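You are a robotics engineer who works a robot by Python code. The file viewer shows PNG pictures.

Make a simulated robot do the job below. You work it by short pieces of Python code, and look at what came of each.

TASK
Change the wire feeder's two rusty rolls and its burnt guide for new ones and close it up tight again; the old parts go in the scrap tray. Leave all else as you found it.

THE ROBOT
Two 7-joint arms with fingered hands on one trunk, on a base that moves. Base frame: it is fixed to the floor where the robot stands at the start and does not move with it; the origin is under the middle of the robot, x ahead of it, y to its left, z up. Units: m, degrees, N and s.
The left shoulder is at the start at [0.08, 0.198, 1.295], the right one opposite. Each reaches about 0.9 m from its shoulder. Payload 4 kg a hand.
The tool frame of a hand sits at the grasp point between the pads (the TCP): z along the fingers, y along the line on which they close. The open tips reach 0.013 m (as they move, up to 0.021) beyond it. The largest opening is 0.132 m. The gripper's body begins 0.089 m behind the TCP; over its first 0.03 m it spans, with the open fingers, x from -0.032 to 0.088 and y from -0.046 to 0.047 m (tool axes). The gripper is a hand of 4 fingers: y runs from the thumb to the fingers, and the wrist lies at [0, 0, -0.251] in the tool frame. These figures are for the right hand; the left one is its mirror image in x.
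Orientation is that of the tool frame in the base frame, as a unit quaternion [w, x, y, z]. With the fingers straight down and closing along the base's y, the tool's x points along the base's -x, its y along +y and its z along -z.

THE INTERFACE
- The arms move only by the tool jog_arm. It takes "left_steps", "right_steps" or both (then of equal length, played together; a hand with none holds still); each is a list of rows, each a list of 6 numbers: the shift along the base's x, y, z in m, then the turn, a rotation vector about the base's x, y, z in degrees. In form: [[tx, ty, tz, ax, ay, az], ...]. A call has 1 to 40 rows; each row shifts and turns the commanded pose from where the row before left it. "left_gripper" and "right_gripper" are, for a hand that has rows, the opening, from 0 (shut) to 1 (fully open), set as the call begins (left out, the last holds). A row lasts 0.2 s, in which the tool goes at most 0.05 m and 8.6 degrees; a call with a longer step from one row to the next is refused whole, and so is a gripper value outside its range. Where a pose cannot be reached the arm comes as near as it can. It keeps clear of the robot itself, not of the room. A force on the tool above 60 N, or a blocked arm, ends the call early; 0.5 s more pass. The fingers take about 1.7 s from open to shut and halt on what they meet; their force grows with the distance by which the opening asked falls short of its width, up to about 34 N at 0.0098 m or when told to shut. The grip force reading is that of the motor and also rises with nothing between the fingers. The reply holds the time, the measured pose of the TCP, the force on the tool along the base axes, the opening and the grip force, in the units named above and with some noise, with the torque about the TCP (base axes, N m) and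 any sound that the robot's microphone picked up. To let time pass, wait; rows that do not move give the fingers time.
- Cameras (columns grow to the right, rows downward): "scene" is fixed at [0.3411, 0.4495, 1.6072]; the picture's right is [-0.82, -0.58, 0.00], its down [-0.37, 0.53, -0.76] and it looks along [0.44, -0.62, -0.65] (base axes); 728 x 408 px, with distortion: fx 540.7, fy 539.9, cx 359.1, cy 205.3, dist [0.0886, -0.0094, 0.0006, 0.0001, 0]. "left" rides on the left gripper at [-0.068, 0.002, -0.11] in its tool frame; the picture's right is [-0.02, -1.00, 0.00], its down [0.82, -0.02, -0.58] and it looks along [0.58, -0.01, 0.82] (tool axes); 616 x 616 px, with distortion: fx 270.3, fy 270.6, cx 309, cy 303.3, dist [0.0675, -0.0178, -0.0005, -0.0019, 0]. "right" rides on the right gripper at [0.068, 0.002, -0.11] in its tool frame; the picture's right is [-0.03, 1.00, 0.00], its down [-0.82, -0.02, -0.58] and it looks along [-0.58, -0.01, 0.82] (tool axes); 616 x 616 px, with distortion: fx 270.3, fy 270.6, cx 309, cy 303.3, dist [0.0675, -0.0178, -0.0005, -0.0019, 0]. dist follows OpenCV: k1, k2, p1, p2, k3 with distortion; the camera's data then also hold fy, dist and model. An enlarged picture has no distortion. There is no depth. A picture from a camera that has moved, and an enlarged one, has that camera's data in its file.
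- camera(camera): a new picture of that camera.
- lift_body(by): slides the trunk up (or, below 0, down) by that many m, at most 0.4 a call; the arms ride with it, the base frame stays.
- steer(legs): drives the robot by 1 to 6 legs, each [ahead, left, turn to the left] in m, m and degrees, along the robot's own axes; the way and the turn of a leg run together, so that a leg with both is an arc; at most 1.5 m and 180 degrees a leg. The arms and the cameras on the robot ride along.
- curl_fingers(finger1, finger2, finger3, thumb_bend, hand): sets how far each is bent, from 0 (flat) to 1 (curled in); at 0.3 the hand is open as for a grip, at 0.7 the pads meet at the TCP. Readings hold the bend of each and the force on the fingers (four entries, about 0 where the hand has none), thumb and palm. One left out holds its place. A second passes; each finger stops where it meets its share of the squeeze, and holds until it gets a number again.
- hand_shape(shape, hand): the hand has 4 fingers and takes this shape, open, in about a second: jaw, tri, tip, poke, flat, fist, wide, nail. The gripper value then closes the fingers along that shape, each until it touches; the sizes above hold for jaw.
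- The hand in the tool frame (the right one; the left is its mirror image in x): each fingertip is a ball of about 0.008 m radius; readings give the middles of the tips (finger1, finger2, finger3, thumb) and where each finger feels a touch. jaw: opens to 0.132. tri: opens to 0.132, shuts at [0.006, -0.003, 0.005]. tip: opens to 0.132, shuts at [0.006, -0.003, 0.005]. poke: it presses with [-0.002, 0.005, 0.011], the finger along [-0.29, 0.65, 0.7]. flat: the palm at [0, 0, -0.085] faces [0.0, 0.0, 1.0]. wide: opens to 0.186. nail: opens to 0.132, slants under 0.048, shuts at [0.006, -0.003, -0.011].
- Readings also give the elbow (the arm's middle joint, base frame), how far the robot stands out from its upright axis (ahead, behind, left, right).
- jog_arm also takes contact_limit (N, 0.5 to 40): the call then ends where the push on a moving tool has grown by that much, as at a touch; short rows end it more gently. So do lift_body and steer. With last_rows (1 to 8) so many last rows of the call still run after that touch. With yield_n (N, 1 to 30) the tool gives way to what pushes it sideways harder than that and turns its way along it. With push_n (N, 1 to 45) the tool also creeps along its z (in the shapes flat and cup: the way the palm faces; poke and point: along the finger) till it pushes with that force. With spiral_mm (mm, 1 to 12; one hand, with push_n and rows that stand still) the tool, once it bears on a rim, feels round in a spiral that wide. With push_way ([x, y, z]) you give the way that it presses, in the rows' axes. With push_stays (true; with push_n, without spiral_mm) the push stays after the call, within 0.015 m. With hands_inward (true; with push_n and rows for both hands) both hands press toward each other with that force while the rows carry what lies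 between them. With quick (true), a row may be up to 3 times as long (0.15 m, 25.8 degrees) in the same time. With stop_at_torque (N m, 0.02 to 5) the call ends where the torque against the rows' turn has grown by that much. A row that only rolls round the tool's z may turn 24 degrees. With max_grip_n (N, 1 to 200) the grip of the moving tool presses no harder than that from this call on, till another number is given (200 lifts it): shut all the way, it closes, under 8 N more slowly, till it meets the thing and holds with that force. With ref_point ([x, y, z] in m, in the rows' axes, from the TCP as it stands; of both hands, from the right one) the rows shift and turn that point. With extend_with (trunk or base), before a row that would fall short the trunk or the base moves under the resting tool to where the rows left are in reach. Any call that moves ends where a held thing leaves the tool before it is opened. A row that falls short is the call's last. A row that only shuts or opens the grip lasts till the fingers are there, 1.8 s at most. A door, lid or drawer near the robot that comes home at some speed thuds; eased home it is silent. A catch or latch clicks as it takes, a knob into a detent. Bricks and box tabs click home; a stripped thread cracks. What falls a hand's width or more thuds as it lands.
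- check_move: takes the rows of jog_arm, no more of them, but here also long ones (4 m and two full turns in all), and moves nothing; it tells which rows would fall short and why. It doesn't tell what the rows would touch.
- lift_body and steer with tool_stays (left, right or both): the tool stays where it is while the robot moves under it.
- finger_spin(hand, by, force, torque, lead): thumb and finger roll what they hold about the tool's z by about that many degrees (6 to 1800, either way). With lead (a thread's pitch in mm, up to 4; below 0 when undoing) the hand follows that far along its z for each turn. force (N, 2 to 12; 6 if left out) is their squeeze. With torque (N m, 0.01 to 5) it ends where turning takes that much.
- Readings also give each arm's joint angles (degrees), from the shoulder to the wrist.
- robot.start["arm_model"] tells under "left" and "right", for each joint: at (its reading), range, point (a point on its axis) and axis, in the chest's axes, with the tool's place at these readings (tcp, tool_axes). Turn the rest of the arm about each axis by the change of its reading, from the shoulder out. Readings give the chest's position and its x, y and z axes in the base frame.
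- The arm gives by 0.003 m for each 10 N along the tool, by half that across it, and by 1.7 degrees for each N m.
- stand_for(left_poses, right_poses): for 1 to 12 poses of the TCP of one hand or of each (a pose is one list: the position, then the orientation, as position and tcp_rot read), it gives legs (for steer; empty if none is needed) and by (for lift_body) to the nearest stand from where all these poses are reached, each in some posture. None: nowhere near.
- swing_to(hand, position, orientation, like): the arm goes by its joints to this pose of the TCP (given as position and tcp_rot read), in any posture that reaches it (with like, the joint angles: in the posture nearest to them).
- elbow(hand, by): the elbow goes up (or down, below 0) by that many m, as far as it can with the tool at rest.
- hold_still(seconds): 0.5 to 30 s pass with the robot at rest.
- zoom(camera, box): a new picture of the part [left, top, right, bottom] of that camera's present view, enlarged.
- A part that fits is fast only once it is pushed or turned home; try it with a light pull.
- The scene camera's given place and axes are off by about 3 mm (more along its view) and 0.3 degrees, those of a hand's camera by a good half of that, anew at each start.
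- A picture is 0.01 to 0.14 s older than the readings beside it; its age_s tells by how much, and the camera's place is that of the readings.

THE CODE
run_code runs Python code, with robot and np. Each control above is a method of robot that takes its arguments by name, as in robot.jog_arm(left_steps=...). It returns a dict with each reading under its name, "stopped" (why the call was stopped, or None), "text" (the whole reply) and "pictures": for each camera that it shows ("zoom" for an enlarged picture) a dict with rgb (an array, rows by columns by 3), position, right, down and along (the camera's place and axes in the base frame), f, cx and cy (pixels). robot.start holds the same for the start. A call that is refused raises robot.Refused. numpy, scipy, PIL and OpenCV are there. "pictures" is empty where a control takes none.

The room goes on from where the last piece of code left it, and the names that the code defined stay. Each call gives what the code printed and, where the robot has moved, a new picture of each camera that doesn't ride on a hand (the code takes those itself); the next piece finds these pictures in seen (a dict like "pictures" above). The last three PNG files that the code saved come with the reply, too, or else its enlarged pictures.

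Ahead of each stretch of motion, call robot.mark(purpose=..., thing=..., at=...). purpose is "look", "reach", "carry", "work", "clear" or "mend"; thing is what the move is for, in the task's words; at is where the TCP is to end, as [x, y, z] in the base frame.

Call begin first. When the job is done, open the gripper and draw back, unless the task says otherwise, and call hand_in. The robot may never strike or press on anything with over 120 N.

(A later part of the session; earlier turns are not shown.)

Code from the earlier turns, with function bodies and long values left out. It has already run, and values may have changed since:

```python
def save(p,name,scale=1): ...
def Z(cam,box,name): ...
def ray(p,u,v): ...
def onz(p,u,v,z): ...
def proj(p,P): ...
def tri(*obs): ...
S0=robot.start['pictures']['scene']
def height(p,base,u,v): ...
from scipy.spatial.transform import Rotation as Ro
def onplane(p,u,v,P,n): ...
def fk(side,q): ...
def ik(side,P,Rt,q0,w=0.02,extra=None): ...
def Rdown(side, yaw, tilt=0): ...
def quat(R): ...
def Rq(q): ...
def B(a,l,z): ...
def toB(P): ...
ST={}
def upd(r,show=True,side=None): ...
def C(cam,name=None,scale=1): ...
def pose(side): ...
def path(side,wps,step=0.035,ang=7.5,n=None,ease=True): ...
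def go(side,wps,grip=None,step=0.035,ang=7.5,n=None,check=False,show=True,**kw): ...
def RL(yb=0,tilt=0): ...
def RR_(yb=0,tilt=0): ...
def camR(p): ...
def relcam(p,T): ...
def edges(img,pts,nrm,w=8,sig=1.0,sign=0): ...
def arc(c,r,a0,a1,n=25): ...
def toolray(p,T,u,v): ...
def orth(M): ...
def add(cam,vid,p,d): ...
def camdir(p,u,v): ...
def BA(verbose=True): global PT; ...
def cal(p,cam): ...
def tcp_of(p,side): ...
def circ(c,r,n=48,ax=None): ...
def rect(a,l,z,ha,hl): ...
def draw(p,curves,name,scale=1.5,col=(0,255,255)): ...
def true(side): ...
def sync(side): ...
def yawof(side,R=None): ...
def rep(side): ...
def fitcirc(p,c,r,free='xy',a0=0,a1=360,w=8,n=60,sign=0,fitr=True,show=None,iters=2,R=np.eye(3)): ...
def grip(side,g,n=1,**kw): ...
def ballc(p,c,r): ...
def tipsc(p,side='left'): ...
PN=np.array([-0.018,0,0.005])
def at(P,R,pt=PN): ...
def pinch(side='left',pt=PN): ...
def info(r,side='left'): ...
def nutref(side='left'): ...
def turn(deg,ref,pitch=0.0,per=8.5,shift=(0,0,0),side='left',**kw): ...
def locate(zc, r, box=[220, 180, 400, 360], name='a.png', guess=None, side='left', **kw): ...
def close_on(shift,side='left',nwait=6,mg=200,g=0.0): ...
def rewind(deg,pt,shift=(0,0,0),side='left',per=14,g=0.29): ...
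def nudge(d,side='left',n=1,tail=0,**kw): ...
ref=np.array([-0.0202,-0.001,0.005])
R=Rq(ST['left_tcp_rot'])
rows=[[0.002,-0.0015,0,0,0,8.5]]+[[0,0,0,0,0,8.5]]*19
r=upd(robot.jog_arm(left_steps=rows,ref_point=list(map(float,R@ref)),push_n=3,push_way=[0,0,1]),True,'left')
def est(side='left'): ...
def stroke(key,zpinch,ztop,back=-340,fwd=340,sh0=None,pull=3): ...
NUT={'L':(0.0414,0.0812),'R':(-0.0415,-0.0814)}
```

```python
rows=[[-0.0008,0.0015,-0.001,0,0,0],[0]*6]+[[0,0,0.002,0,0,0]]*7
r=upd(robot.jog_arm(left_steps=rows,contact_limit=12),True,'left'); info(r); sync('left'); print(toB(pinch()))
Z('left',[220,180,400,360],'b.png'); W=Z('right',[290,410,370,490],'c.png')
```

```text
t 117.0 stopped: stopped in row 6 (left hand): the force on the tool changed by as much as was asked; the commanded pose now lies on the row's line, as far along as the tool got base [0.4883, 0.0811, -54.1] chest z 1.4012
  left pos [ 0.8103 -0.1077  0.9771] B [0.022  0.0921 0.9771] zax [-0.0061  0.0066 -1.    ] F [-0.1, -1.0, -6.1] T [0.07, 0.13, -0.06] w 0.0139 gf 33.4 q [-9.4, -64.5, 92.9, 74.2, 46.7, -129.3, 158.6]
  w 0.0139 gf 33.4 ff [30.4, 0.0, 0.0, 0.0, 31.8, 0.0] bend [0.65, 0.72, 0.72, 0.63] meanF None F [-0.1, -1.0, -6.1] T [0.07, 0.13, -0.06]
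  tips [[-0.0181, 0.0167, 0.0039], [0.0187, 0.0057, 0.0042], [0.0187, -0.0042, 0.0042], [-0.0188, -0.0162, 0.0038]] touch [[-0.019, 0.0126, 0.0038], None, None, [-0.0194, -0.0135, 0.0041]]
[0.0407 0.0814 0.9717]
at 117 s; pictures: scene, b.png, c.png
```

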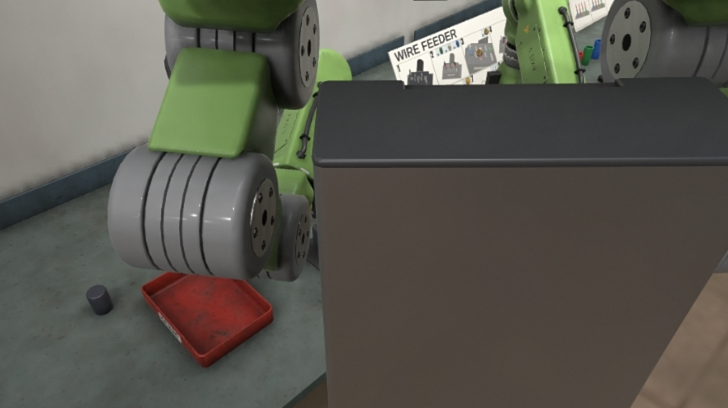

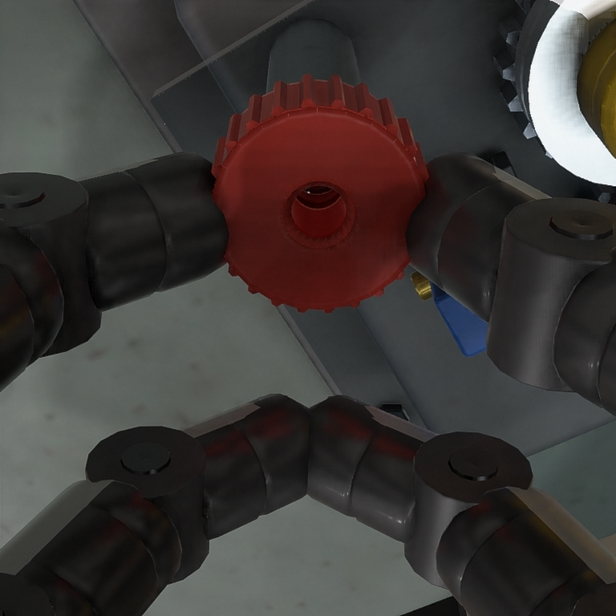

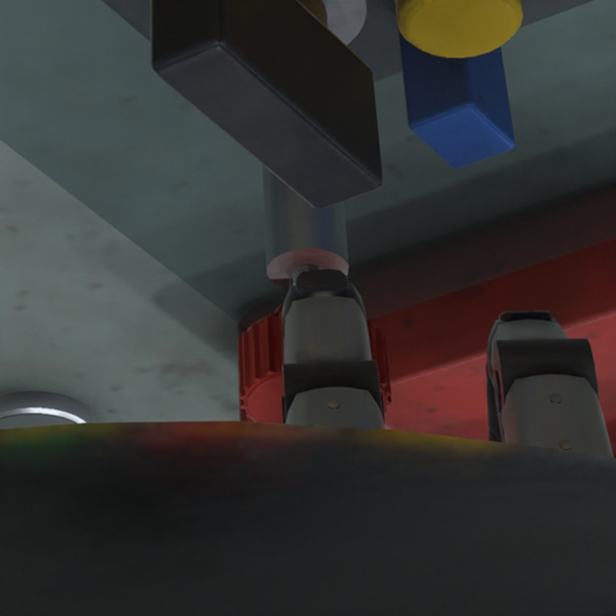

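```python
rewind(-89,PN,shift=(0,0,-0.002))
W=Z('right',[300,425,360,485],'c.png')
Wc=cal(W,'right')
draw(Wc,[circ(B(*NUT['L'],z),r_) for z,r_ in [(0.952,0.008),(0.955,0.003),(0.9595+0.006,0.0133),(0.9712+0.006,0.0133)]],'b.png')
c,V=locate(0.977,0.0128)
```

```text
t 121.3 stopped: None base [0.4883, 0.0811, -54.1] chest z 1.3868
  left pos [ 0.8376 -0.1081  0.9782] B [0.0489 0.0968 0.9782] zax [-0.0017  0.0036 -1.    ] F [-0.3, 0.0, -0.1] T [-0.01, 0.01, 0.0] w 0.0383 gf 0.1 q [-4.5, -51.0, 79.2, 83.6, 58.7, -146.1, 76.7]
  pinch at [0.0392 0.0824 0.9717] yaw 59.86499639470683
  circle B [0.0411 0.0825 0.977 ] tool [-0.017   0.0016 -0.0003] r 0.0129 res 0.00022
at 121 s; pictures: scene, c.png, b.png, a.png
```

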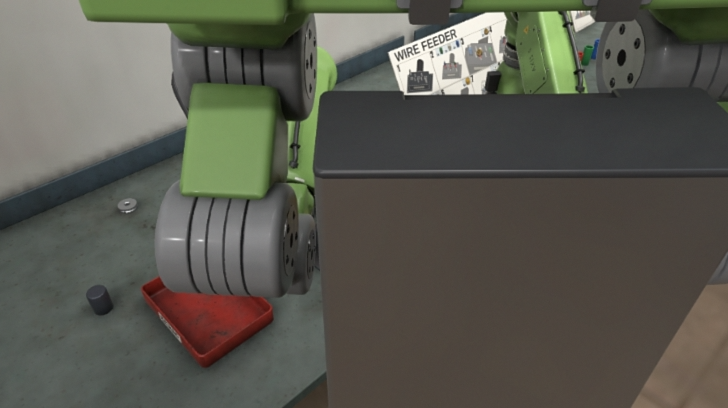

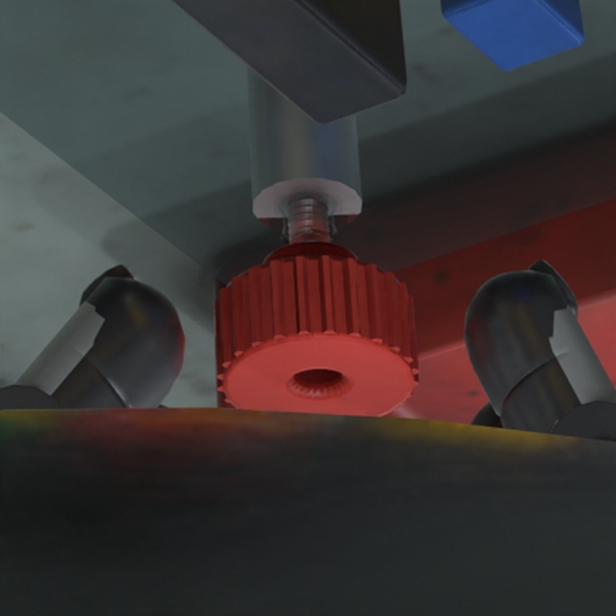

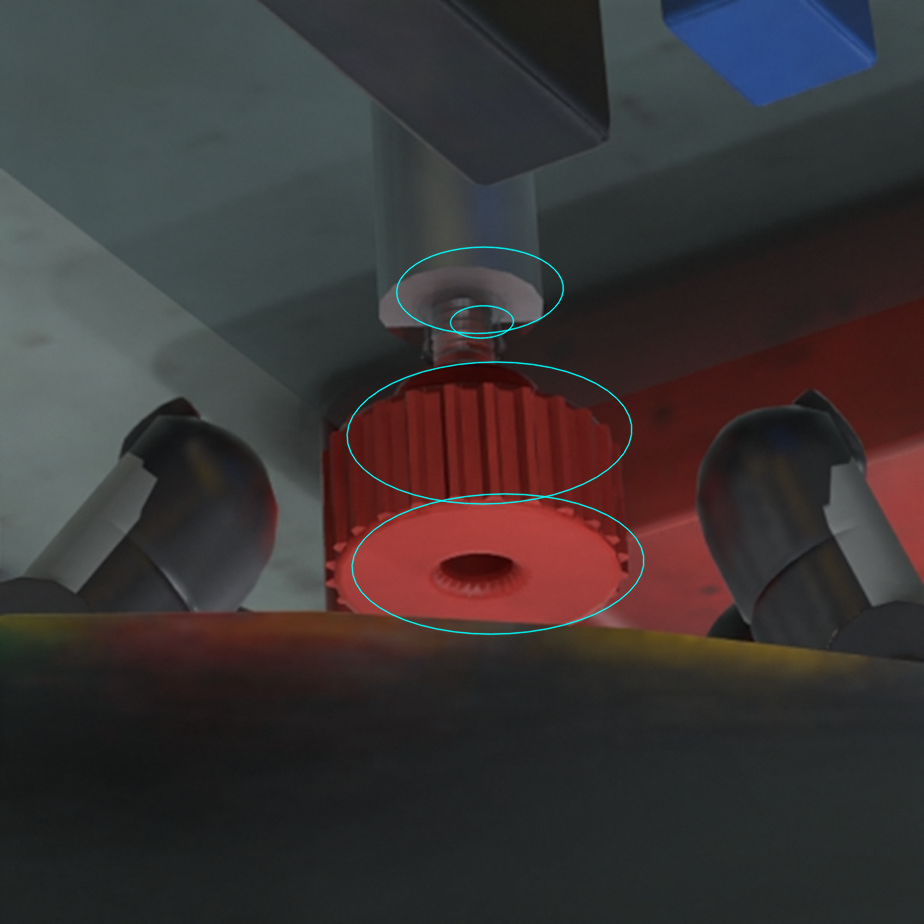

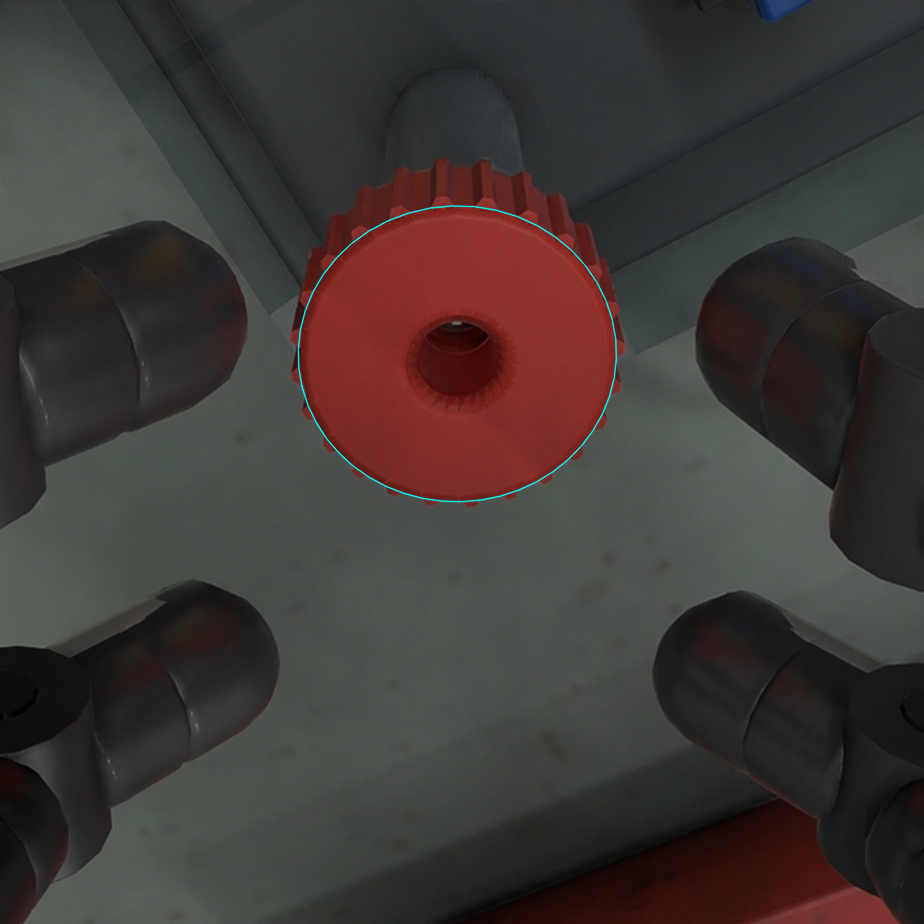

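```python
stroke('L',0.971,0.9765,back=-251)
Z('left',[220,180,400,360],'b.png'); W=Z('right',[290,410,370,490],'c.png')
```

```text
t 126.3 stopped: None base [0.4883, 0.0811, -54.1] chest z 1.4107
  left pos [ 0.8112 -0.1154  0.9766] B [0.0243 0.0847 0.9766] zax [ 0.0004  0.002  -1.    ] F [-0.5, 0.6, 0.1] T [0.0, -0.05, 0.01] w 0.0383 gf 0.0 q [-10.2, -37.9, 54.9, 98.9, 67.2, -156.4, -159.8]
  pinch at [0.0421 0.0814 0.9695] yaw 169.1425224910421
  circle B [0.042  0.0807 0.9765] tool [-0.018  -0.0008 -0.002 ] r 0.0134 res 0.00023
  by readings [-0.0174 -0.0003  0.0045]
  corr [ 0.0003 -0.0008 -0.0005]
t 129.0 stopped: None base [0.4883, 0.0811, -54.1] chest z 1.4107
  left pos [ 0.8104 -0.1154  0.975 ] B [0.0235 0.0846 0.975 ] zax [-0.0016  0.0023 -1.    ] F [-0.1, -0.2, 0.4] T [0.0, 0.04, 0.01] w 0.0153 gf 34.0 q [-10.5, -38.0, 55.1, 98.7, 67.2, -156.4, -159.5]
  w 0.0153 gf 34.0 ff [31.0, 0.0, 0.0, 0.0, 31.4, 0.0] bend [0.65, 0.72, 0.71, 0.63] meanF [-0.13, -0.07, 0.0] F [-0.1, -0.2, 0.4] T [0.0, 0.04, 0.01]
  tips [[-0.0183, 0.0181, 0.0041], [0.0182, 0.0033, 0.0042], [0.0181, -0.006, 0.0039], [-0.0193, -0.017, 0.0048]] touch [[-0.019, 0.0131, 0.0036], None, None, [-0.0178, -0.0132, 0.0041]]
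  circle B [0.0412 0.0799 0.9765] tool [-0.0179  0.0001 -0.0022] r 0.0128 res 0.00013
  ref [-0.018   0.0006  0.005 ]
t 137.5 stopped: None base [0.4883, 0.0811, -54.1] chest z 1.4107
  left pos [ 0.814  -0.1103  1.0056] B [0.0261 0.0903 1.0056] zax [ 0.0014  0.0037 -1.    ] F [-0.7, -0.1, 0.6] T [0.0, -0.02, 0.0] w 0.0152 gf 33.4 q [-9.4, -65.7, 96.2, 74.4, 48.7, -132.9, 161.4]
  >> ["left joints allow a turn about the tool's z of: [350.0, -10.0]"]
  w 0.0152 gf 33.4 ff [31.4, 0.0, 0.0, 0.0, 31.5, 0.1] bend [0.65, 0.72, 0.71, 0.63] meanF None F [-0.7, -0.1, 0.6] T [0.0, -0.02, 0.0]
  tips [[-0.0183, 0.0181, 0.0041], [0.0182, 0.0033, 0.0042], [0.0181, -0.006, 0.0039], [-0.0176, -0.0164, 0.004]] touch [[-0.0193, 0.0125, 0.004], None, None, [-0.0177, -0.0127, 0.0036]]
  ref at [0.042  0.0817 1.0006] yaw 149.65388360428614
at 137 s; pictures: scene, a.png, b.png, c.png
```

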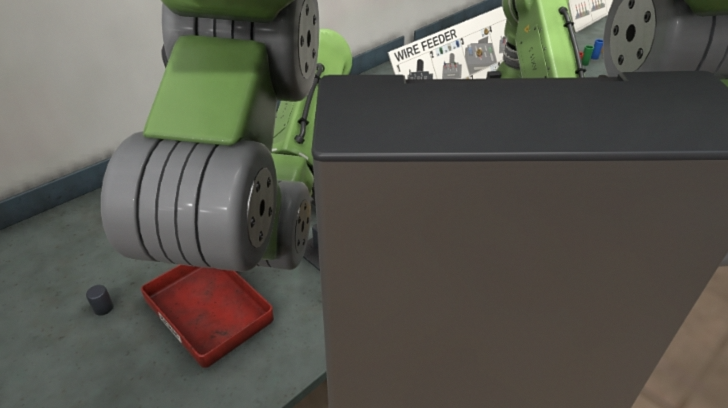

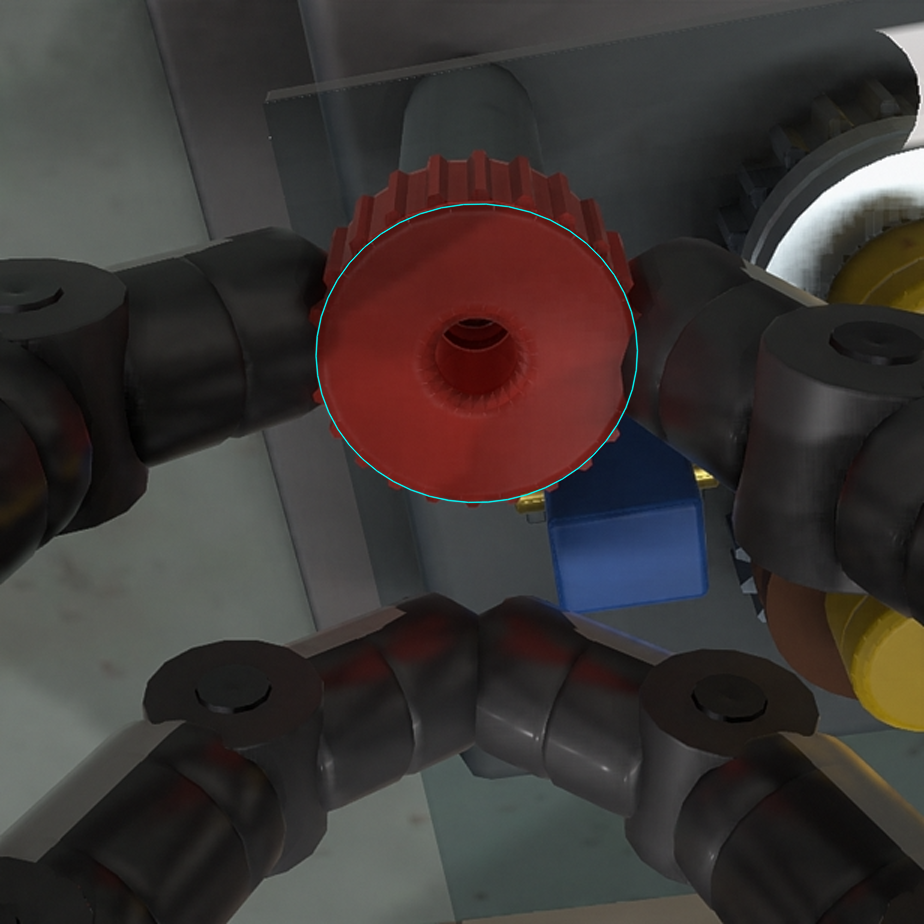

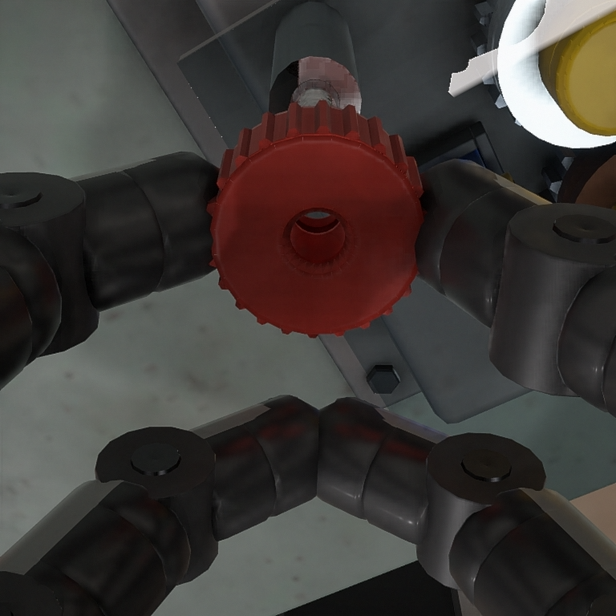

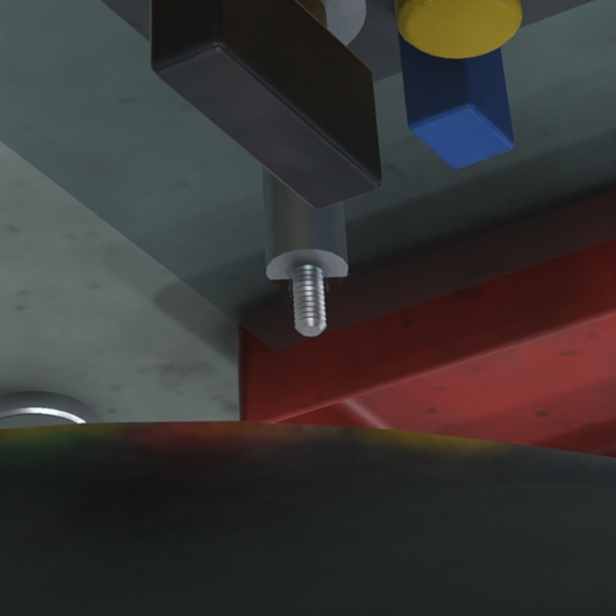

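```python
HOME={'nutL':(0.07,0.185),'nutR':(0.155,0.185)}
sync('left')
a,l=HOME['nutL']
robot.mark(purpose='carry',thing='left cover nut',at=list(at(B(a,l,0.862),RL(0))[0]))
wps=[at(B(0.052,0.125,1.0),RL(100)),at(B(0.065,0.175,0.975),RL(45)),at(B(a,l,0.92),RL(8)),at(B(a,l,0.873),RL(0))]
go('left',wps,ang=8.3,check=True)
go('left',wps,ang=8.3)
rep('left')
r=nudge((0,0,-0.016),n=8,contact_limit=2.5); print(toB(pinch()))
Z('left',[220,180,400,360],'b.png'); C('left','a.png');
```

```text
left hand would fall short: row 9, 10, 11, 12, 13, 14 (row 9: the arm would meet the robot's body; short by 0.003 m and 3.0 degrees; another posture of the arm reaches the last pose; with extend_with the robot looks for a place from which the rows are in reach)
left fingertips at the last pose, as now bent (base frame): [[0.871, -0.043, 0.874], [0.909, -0.035, 0.874], [0.911, -0.026, 0.874], [0.878, -0.008, 0.874]]
t 139.8 stopped: None base [0.4883, 0.0811, -54.1] chest z 1.3891
  left pos [ 0.8584 -0.0523  0.9961] B [0.0591 0.1554 0.9961] zax [-0.0084  0.0013 -1.    ] F [-0.6, 0.2, -0.2] T [0.01, 0.02, -0.01] w 0.0152 gf 34.2 q [6.3, -57.6, 78.5, 93.4, 64.2, -152.6, 94.4]
  >> ["left hand out of reach, approached as far as the arm can: row 10 (row 10: the arm would meet the robot's body; short by 0.009 m and 8.0 degrees)", "left joints allow a turn about the tool's z of: [270.0, 0.0]"]
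  true left B [0.0582 0.1553 0.9963] yaw 83.16 z [-0.0049  0.0016 -1.    ] cmd err mm [-34.7268 -23.671  118.3179] [ 0.2814  0.1623 83.1633]
t 141.7 stopped: None base [0.4883, 0.0811, -54.1] chest z 1.3891
  left pos [ 0.8552 -0.0493  0.981 ] B [0.0554 0.1578 0.981 ] zax [-0.004   0.0021 -1.    ] F [-1.0, -0.2, -0.2] T [-0.03, 0.0, -0.05] w 0.0152 gf 34.3 q [6.5, -55.8, 74.0, 94.9, 61.6, -149.6, 91.7]
  >> ["left joints allow a turn about the tool's z of: [270.0, -10.0]"]
[0.0543 0.1374 0.976 ]
at 142 s; pictures: scene, b.png, a.png
```

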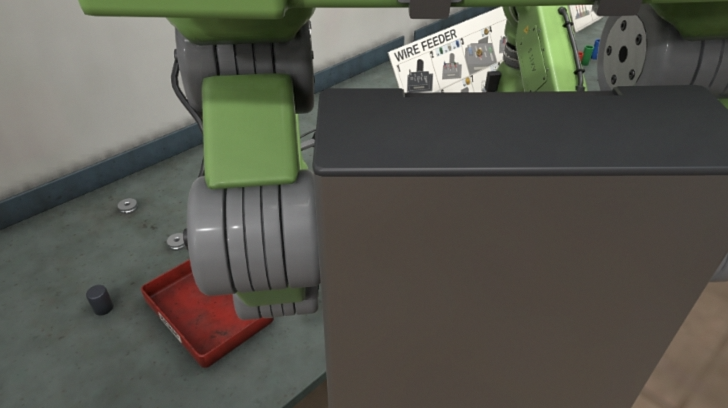

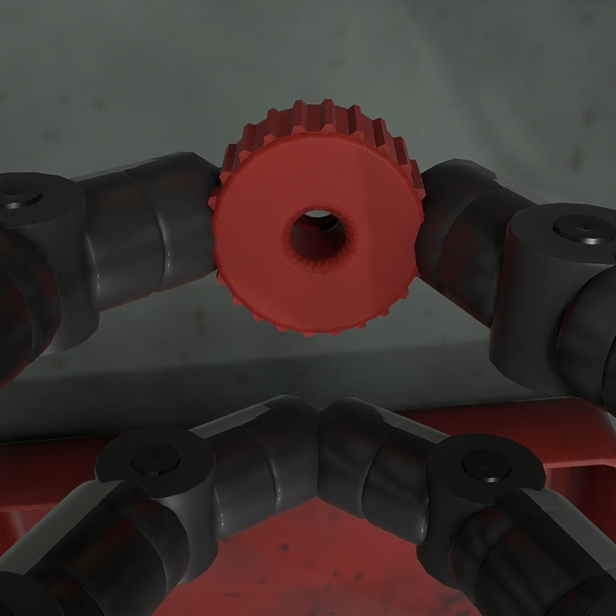

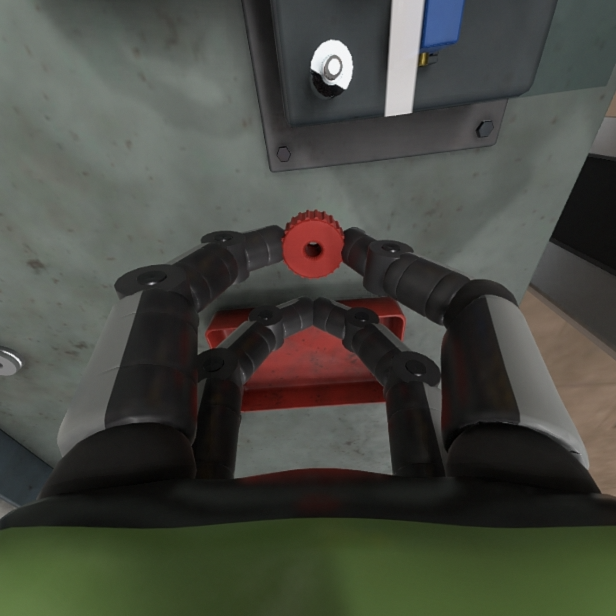

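```python
sync('left')
def chk(side,wps,step=0.035,ang=8.3):
    rows,end=path(side,wps,step,ang)
    t=robot.check_move(**{side+'_steps':rows})['text'].split('\n')[0]; return t
_go=go
def go(side,wps,grip=None,step=0.035,ang=8.3,n=None,**kw):
    rows,end=path(side,wps,step,ang,n)
    t=robot.check_move(**{side+'_steps':rows})['text'].split('\n')[0]
    if 'every row is in reach' not in t and not kw.get('extend_with'): raise RuntimeError(t)
    return _go(side,wps,grip,step,ang,n,**kw)
for a,l in [(0.12,0.16),(0.15,0.16),(0.15,0.12),(0.18,0.18),(0.2,0.12)]:
    print(a,l,chk('left',[at(B((a+0.054)/2+0.02,(l+0.137)/2,0.965),RL(45)),at(B(a,l,0.92),RL(8)),at(B(a,l,0.862),RL(0))]))
Sc=cal(S0,'scene')
print([toB(onz(Sc,*uv,0.885)) for uv in [(209,250),(143,289),(203,358),(271,309)]])
for a,l,tl in [(0.13,0.33,0),(0.13,0.33,20),(0.13,0.30,0),(0.1,0.33,-20)]:
    print(a,l,tl,chk('left',[at(B(0.2,0.2,0.97),RL(20)),at(B(a,l,0.93),RL(0,tl)),at(B(a,l,0.87),RL(0,tl))]))
```

```text
0.12 0.16 left hand would fall short: row 1, 2, 3, 4, 5, 6, 7, 8, 9 (row 1: the arm would meet the robot's body; short by 0.006 m and 4.0 degrees; another posture of the arm reaches the last pose; with extend_with the robot looks for a place from which the rows are in reach)
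0.15 0.16 left hand would fall short: row 1, 2, 3, 4, 5, 6, 7, 8, 9, 10 (row 1: the arm would meet the robot's body; short by 0.007 m and 4.0 degrees; another posture of the arm reaches the last pose; with extend_with the robot looks for a place from which the rows are in reach)
0.15 0.12 left hand would fall short: row 2, 3, 4, 5, 6 (row 2: the arm would meet the robot's body; short by 0.017 m and 8.0 degrees; another posture of the arm reaches the last pose; with extend_with the robot looks for a place from which the rows are in reach)
0.18 0.18 left hand would fall short: row 1, 2, 3, 4, 5, 6, 7, 8, 9, 10 (row 1: the arm would meet the robot's body; short by 0.01 m and 4.0 degrees; another posture of the arm reaches the last pose; with extend_with the robot looks for a place from which the rows are in reach)
0.2 0.12 left hand would fall short: row 1, 2, 3, 4, 5, 6, 7, 8, 9, 10 (row 1: the arm would meet the robot's body; short by 0.01 m and 4.0 degrees; another posture of the arm reaches the last pose; with extend_with the robot looks for a place from which the rows are in reach)
[array([0.1661, 0.2602, 0.885 ]), array([0.1627, 0.3904, 0.885 ]), array([-0.0279,  0.3907,  0.885 ]), array([-0.0247,  0.2611,  0.885 ])]
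0.13 0.33 0 left hand would fall short: row 1, 2, 3, 4, 5, 6, 7, 8, 9, 10, 11, 12, 13 (row 1: the arm would meet the robot's body; short by 0.011 m and 4.0 degrees; another posture of the arm reaches the last pose; with extend_with the robot looks for a place from which the rows are in reach)
0.13 0.33 20 left hand would fall short: row 1, 2, 3, 4, 5, 6, 7, 8, 9, 13, 14 (row 1: the arm would meet the robot's body; short by 0.011 m and 4.0 degrees; another posture of the arm reaches the last pose; with extend_with the robot looks for a place from which the rows are in reach)
0.13 0.3 0 left hand would fall short: row 1, 2, 3, 4, 5, 6, 7, 8, 9, 10, 11, 12 (row 1: the arm would meet the robot's body; short by 0.01 m and 4.0 degrees; another posture of the arm reaches the last pose; with extend_with the robot looks for a place from which the rows are in reach)
0.1 0.33 -20 left hand would fall short: row 1, 2, 3, 4, 5, 6, 7, 8, 9, 10, 11, 12, 13, 14 (row 1: the arm would meet the robot's body; short by 0.011 m and 4.0 degrees; another posture of the arm reaches the last pose; with extend_with the robot looks for a place from which the rows are in reach)
at 142 s; pictures: scene
```

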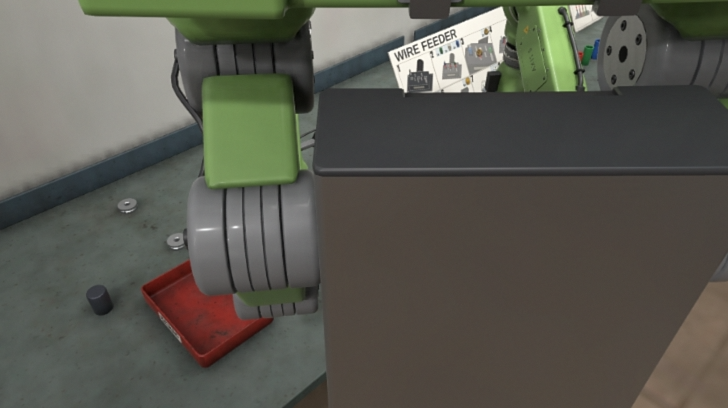

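```python
for mid in [(0.11,0.105,0.975),(0.13,0.10,0.975)]:
  for a,l in [(0.14,0.16),(0.16,0.14),(0.18,0.16),(0.2,0.13)]:
    print(mid,a,l,chk('left',[at(B(*mid),RL(55)),at(B(a,l,0.93),RL(10)),at(B(a,l,0.862),RL(0))])[:120])
for tl in (0,20):
    print(chk('left',[at(B(0.13,0.10,0.975),RL(55)),at(B(0.22,0.15,0.96),RL(20)),at(B(0.2,0.3,0.94),RL(0,tl)),at(B(0.13,0.33,0.93),RL(0,tl)),at(B(0.13,0.33,0.87),RL(0,tl))])[:160])
```

```text
(0.11, 0.105, 0.975) 0.14 0.16 every row is in reach
(0.11, 0.105, 0.975) 0.16 0.14 every row is in reach
(0.11, 0.105, 0.975) 0.18 0.16 every row is in reach
(0.11, 0.105, 0.975) 0.2 0.13 every row is in reach
(0.13, 0.1, 0.975) 0.14 0.16 every row is in reach
(0.13, 0.1, 0.975) 0.16 0.14 every row is in reach
(0.13, 0.1, 0.975) 0.18 0.16 every row is in reach
(0.13, 0.1, 0.975) 0.2 0.13 every row is in reach
every row is in reach
every row is in reach
at 142 s; pictures: scene
```

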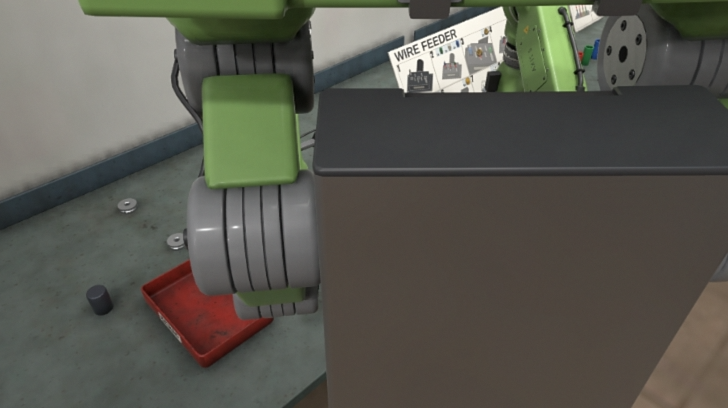

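```python
HOME={'nutL':(0.15,0.155),'nutR':(0.23,0.155)}
a,l=HOME['nutL']
robot.mark(purpose='carry',thing='left cover nut',at=list(at(B(a,l,0.862),RL(0))[0]))
go('left',[at(B(0.11,0.108,0.975),RL(55)),at(B(a,l,0.93),RL(10)),at(B(a,l,0.872),RL(0))])
rep('left')
r=nudge((0,0,-0.016),n=8,contact_limit=2.5); print(toB(pinch()))
Z('left',[220,180,400,360],'b.png'); C('left','a.png');
```

```text
t 145.0 stopped: None base [0.4883, 0.0811, -54.1] chest z 1.3873
  left pos [ 0.9654 -0.0703  0.8793] B [0.1676 0.1575 0.8793] zax [-0.002   0.0002 -1.    ] F [0.2, 0.5, -0.4] T [0.0, 0.0, -0.02] w 0.0152 gf 34.1 q [17.8, -20.6, 40.8, 85.1, 49.2, -133.2, -15.2]
  >> ["left joints allow a turn about the tool's z of: [160.0, -200.0]"]
  true left B [0.1671 0.1563 0.8785] yaw -0.12 z [-0.0018  0.0007 -1.    ] cmd err mm [-0.5938  1.4827  1.4702] [ 0.041   0.1044 -0.1179]
t 147.4 stopped: stopped in row 8 (left hand): the force on the tool changed by as much as was asked; the commanded pose now lies on the row's line, as far along as the tool got base [0.4883, 0.0811, -54.1] chest z 1.3873
  left pos [ 0.9656 -0.0717  0.8636] B [0.168  0.1561 0.8636] zax [-0.002   0.0002 -1.    ] F [0.0, 0.1, 0.5] T [-0.01, 0.04, -0.01] w 0.0154 gf 34.3 q [17.7, -19.5, 38.2, 84.2, 46.6, -129.3, -17.7]
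  >> ["left joints allow a turn about the tool's z of: [160.0, -200.0]", "stopped in row 8 (left hand): the force on the tool changed by as much as was asked; the commanded pose now lies on the row's line, as far along as the tool got"]
[0.1491 0.155  0.8584]
at 147 s; pictures: scene, b.png, a.png
```

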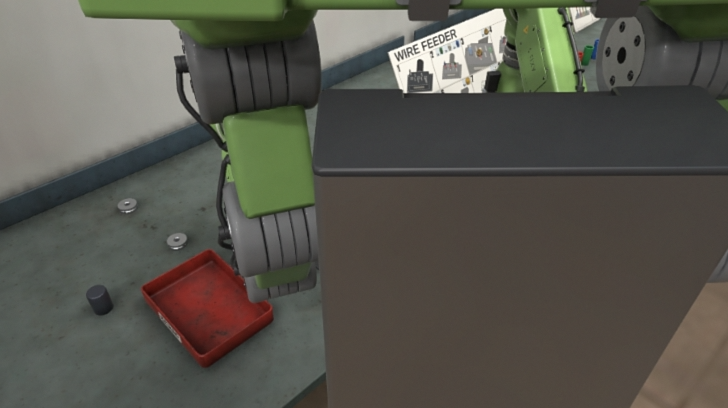

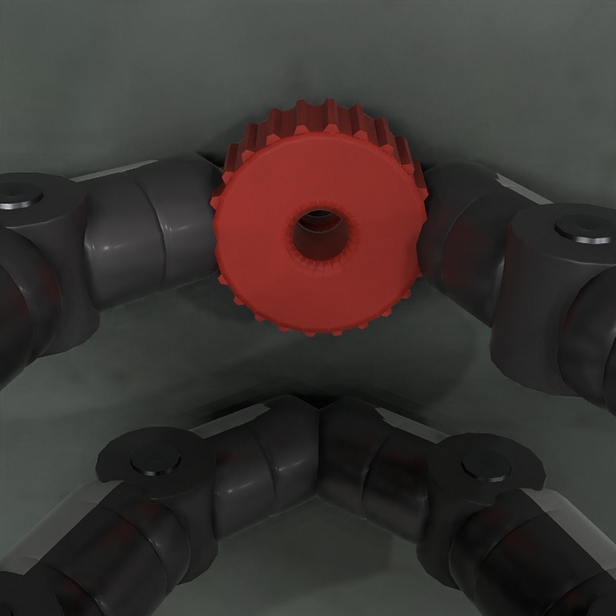

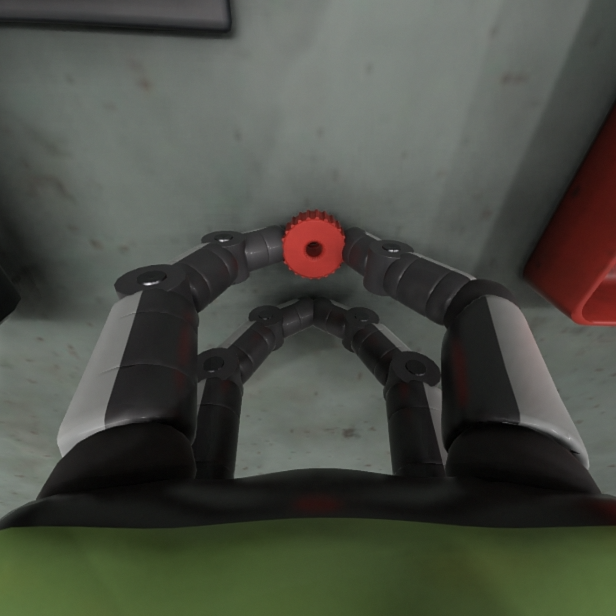

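```python
ZT=0.8495
robot.mark(purpose='clear',thing='left cover nut',at=list(at(B(0.15,0.155,0.90),RL(0))[0]))
def release(side,g,n=4):
    return upd(robot.jog_arm(**{side+'_steps':[[0]*6]*n,side+'_gripper':g}),False)
release('left',0.29,3)
sync('left')
V=Z('left',[220,180,400,360],'b.png')
robot.mark(purpose='reach',thing='right cover nut',at=list(at(B(*NUT['R'],0.965),RL(-203))[0]))
go('left',[at(B(0.149,0.155,0.885),RL(0)),at(B(0.14,0.13,0.96),RL(-30)),at(B(0.10,0.07,1.005),RL(-65)),at(B(0.03,-0.005,1.008),RL(-125)),at(B(-0.03,-0.07,1.0),RL(-180)),at(B(*NUT['R'],0.985),RL(-203))],step=0.03)
rep('left')
c,V=locate(0.9705,0.0128,box=[220,160,400,340],guess=B(*NUT['R'],0))
C('right','c.png',1.5);
```

```text
t 150.2 stopped: stopped in row 2 (left hand): the held thing left the tool; the commanded pose is now the measured one base [0.4883, 0.0811, -54.1] chest z 1.3874
  left pos [ 0.9652 -0.0725  0.8676] B [0.1678 0.1553 0.8676] zax [-0.002   0.0002 -1.    ] F [0.2, -0.3, 0.1] T [0.02, 0.04, -0.01] w 0.0393 gf 0.1 q [17.8, -19.8, 39.1, 84.2, 47.1, -130.1, -17.2]
  >> ["left joints allow a turn about the tool's z of: [160.0, -200.0]", 'stopped in row 2 (left hand): the held thing left the tool; the commanded pose is now the measured one']
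  true left B [0.1686 0.1551 0.866 ] yaw -0.17 z [-0.0029 -0.0011 -1.    ] cmd err mm [0. 0. 0.] [0. 0. 0.]
  circle B [-0.0412 -0.0806  0.9705] tool [-0.2094  0.2365 -0.1036] r 0.0127 res 0.00046
at 150 s; pictures: scene, b.png, a.png, c.png
```

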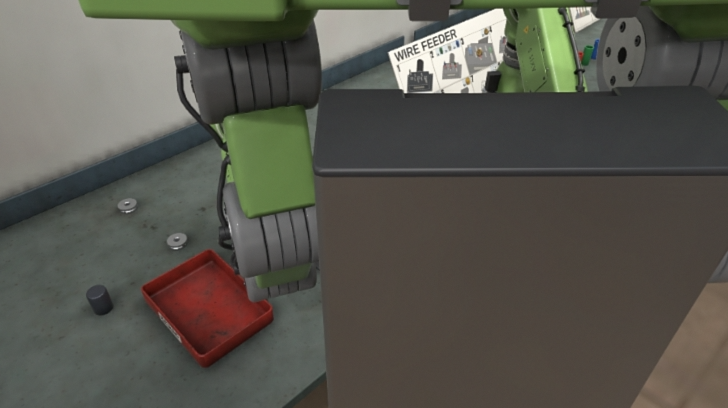

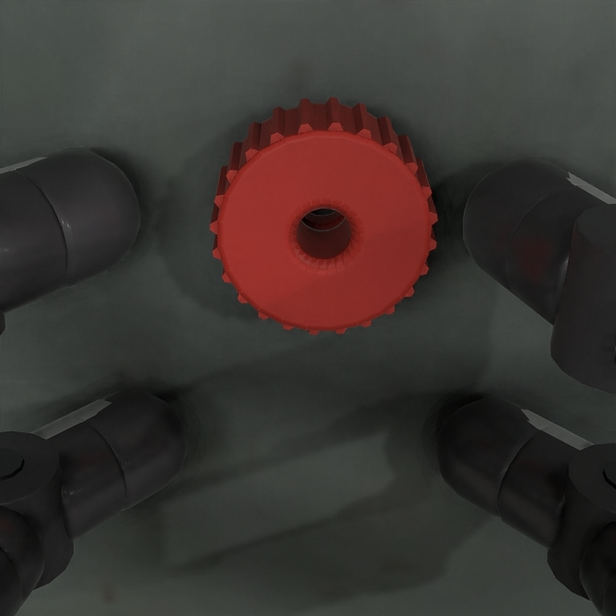

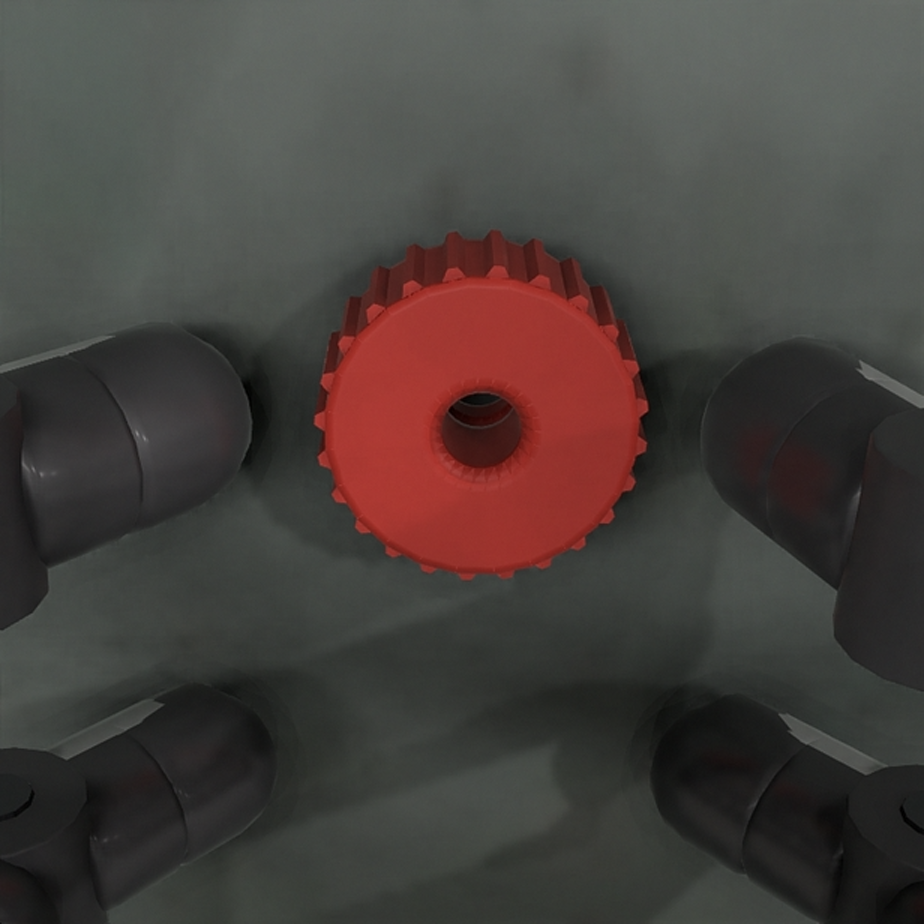

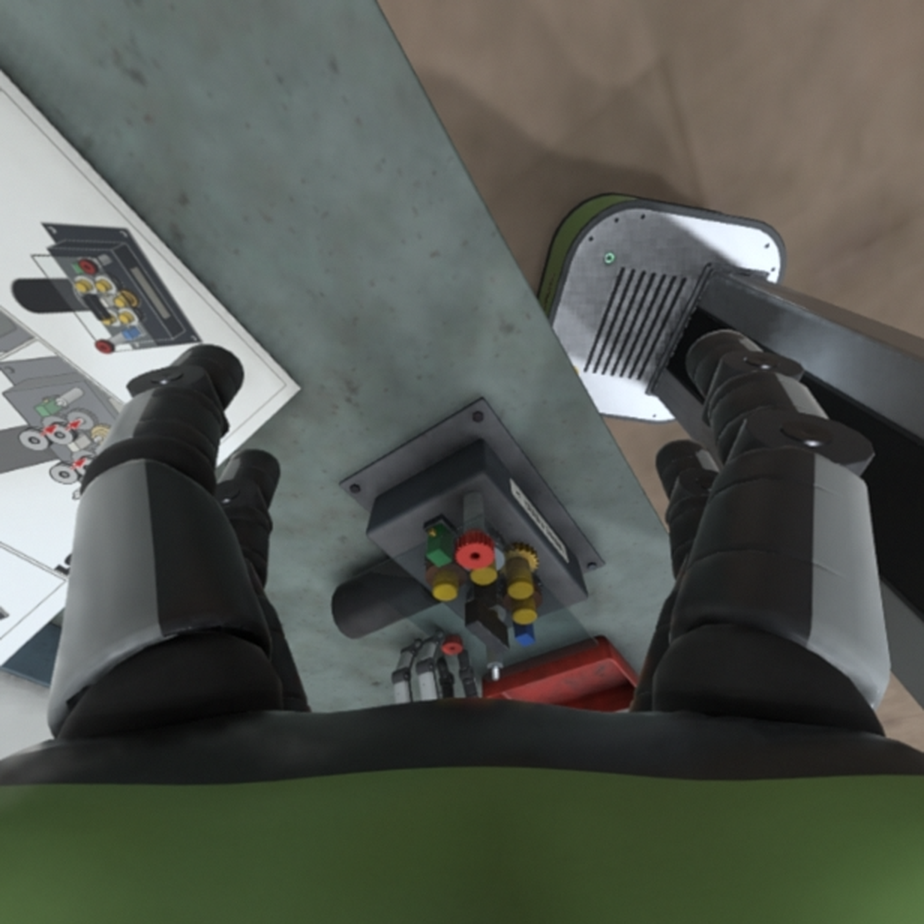

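```python
c,V=locate(ZT+0.016,0.0128,name='b.png'); HOME['nutL']=tuple(toB(c)[:2])
sync('left')
go('left',[at(B(0.149,0.155,0.885),RL(0)),at(B(0.14,0.13,0.96),RL(-30)),at(B(0.10,0.07,1.005),RL(-65)),at(B(0.03,-0.005,1.008),RL(-125)),at(B(-0.03,-0.07,1.0),RL(-180)),at(B(*NUT['R'],0.985),RL(-203))],step=0.03,grip=0.29)
rep('left')
c,V=locate(0.9705,0.0128,box=[220,160,400,340],guess=B(*NUT['R'],0))
C('right','c.png',1.5);
```

```text
circle B [0.1494 0.1555 0.8655] tool [-0.0191 -0.0003  0.0006] r 0.0128 res 0.00016
t 156.1 stopped: None base [0.4883, 0.0811, -54.1] chest z 1.4152
  left pos [ 0.7018 -0.2543  0.9899] B [-0.0576 -0.0719  0.9899] zax [-0.0038  0.0012 -1.    ] F [0.2, 0.1, 0.3] T [0.02, 0.04, 0.0] w 0.0391 gf 0.0 q [-34.7, -8.5, 41.8, 85.1, 75.2, -164.7, -139.6]
  >> ["left joints allow a turn about the tool's z of: [30.0, -340.0]"]
  true left B [-0.0586 -0.0736  0.9897] yaw 157.02 z [-0.0043 -0.0009 -1.    ] cmd err mm [-0.3367  0.8627 -0.2844] [-0.0495  0.2437  0.02  ]
  circle B [-0.0436 -0.0831  0.9705] tool [-0.0176 -0.0029  0.0192] r 0.0131 res 0.00008
at 156 s; pictures: scene, b.png, a.png, c.png
```

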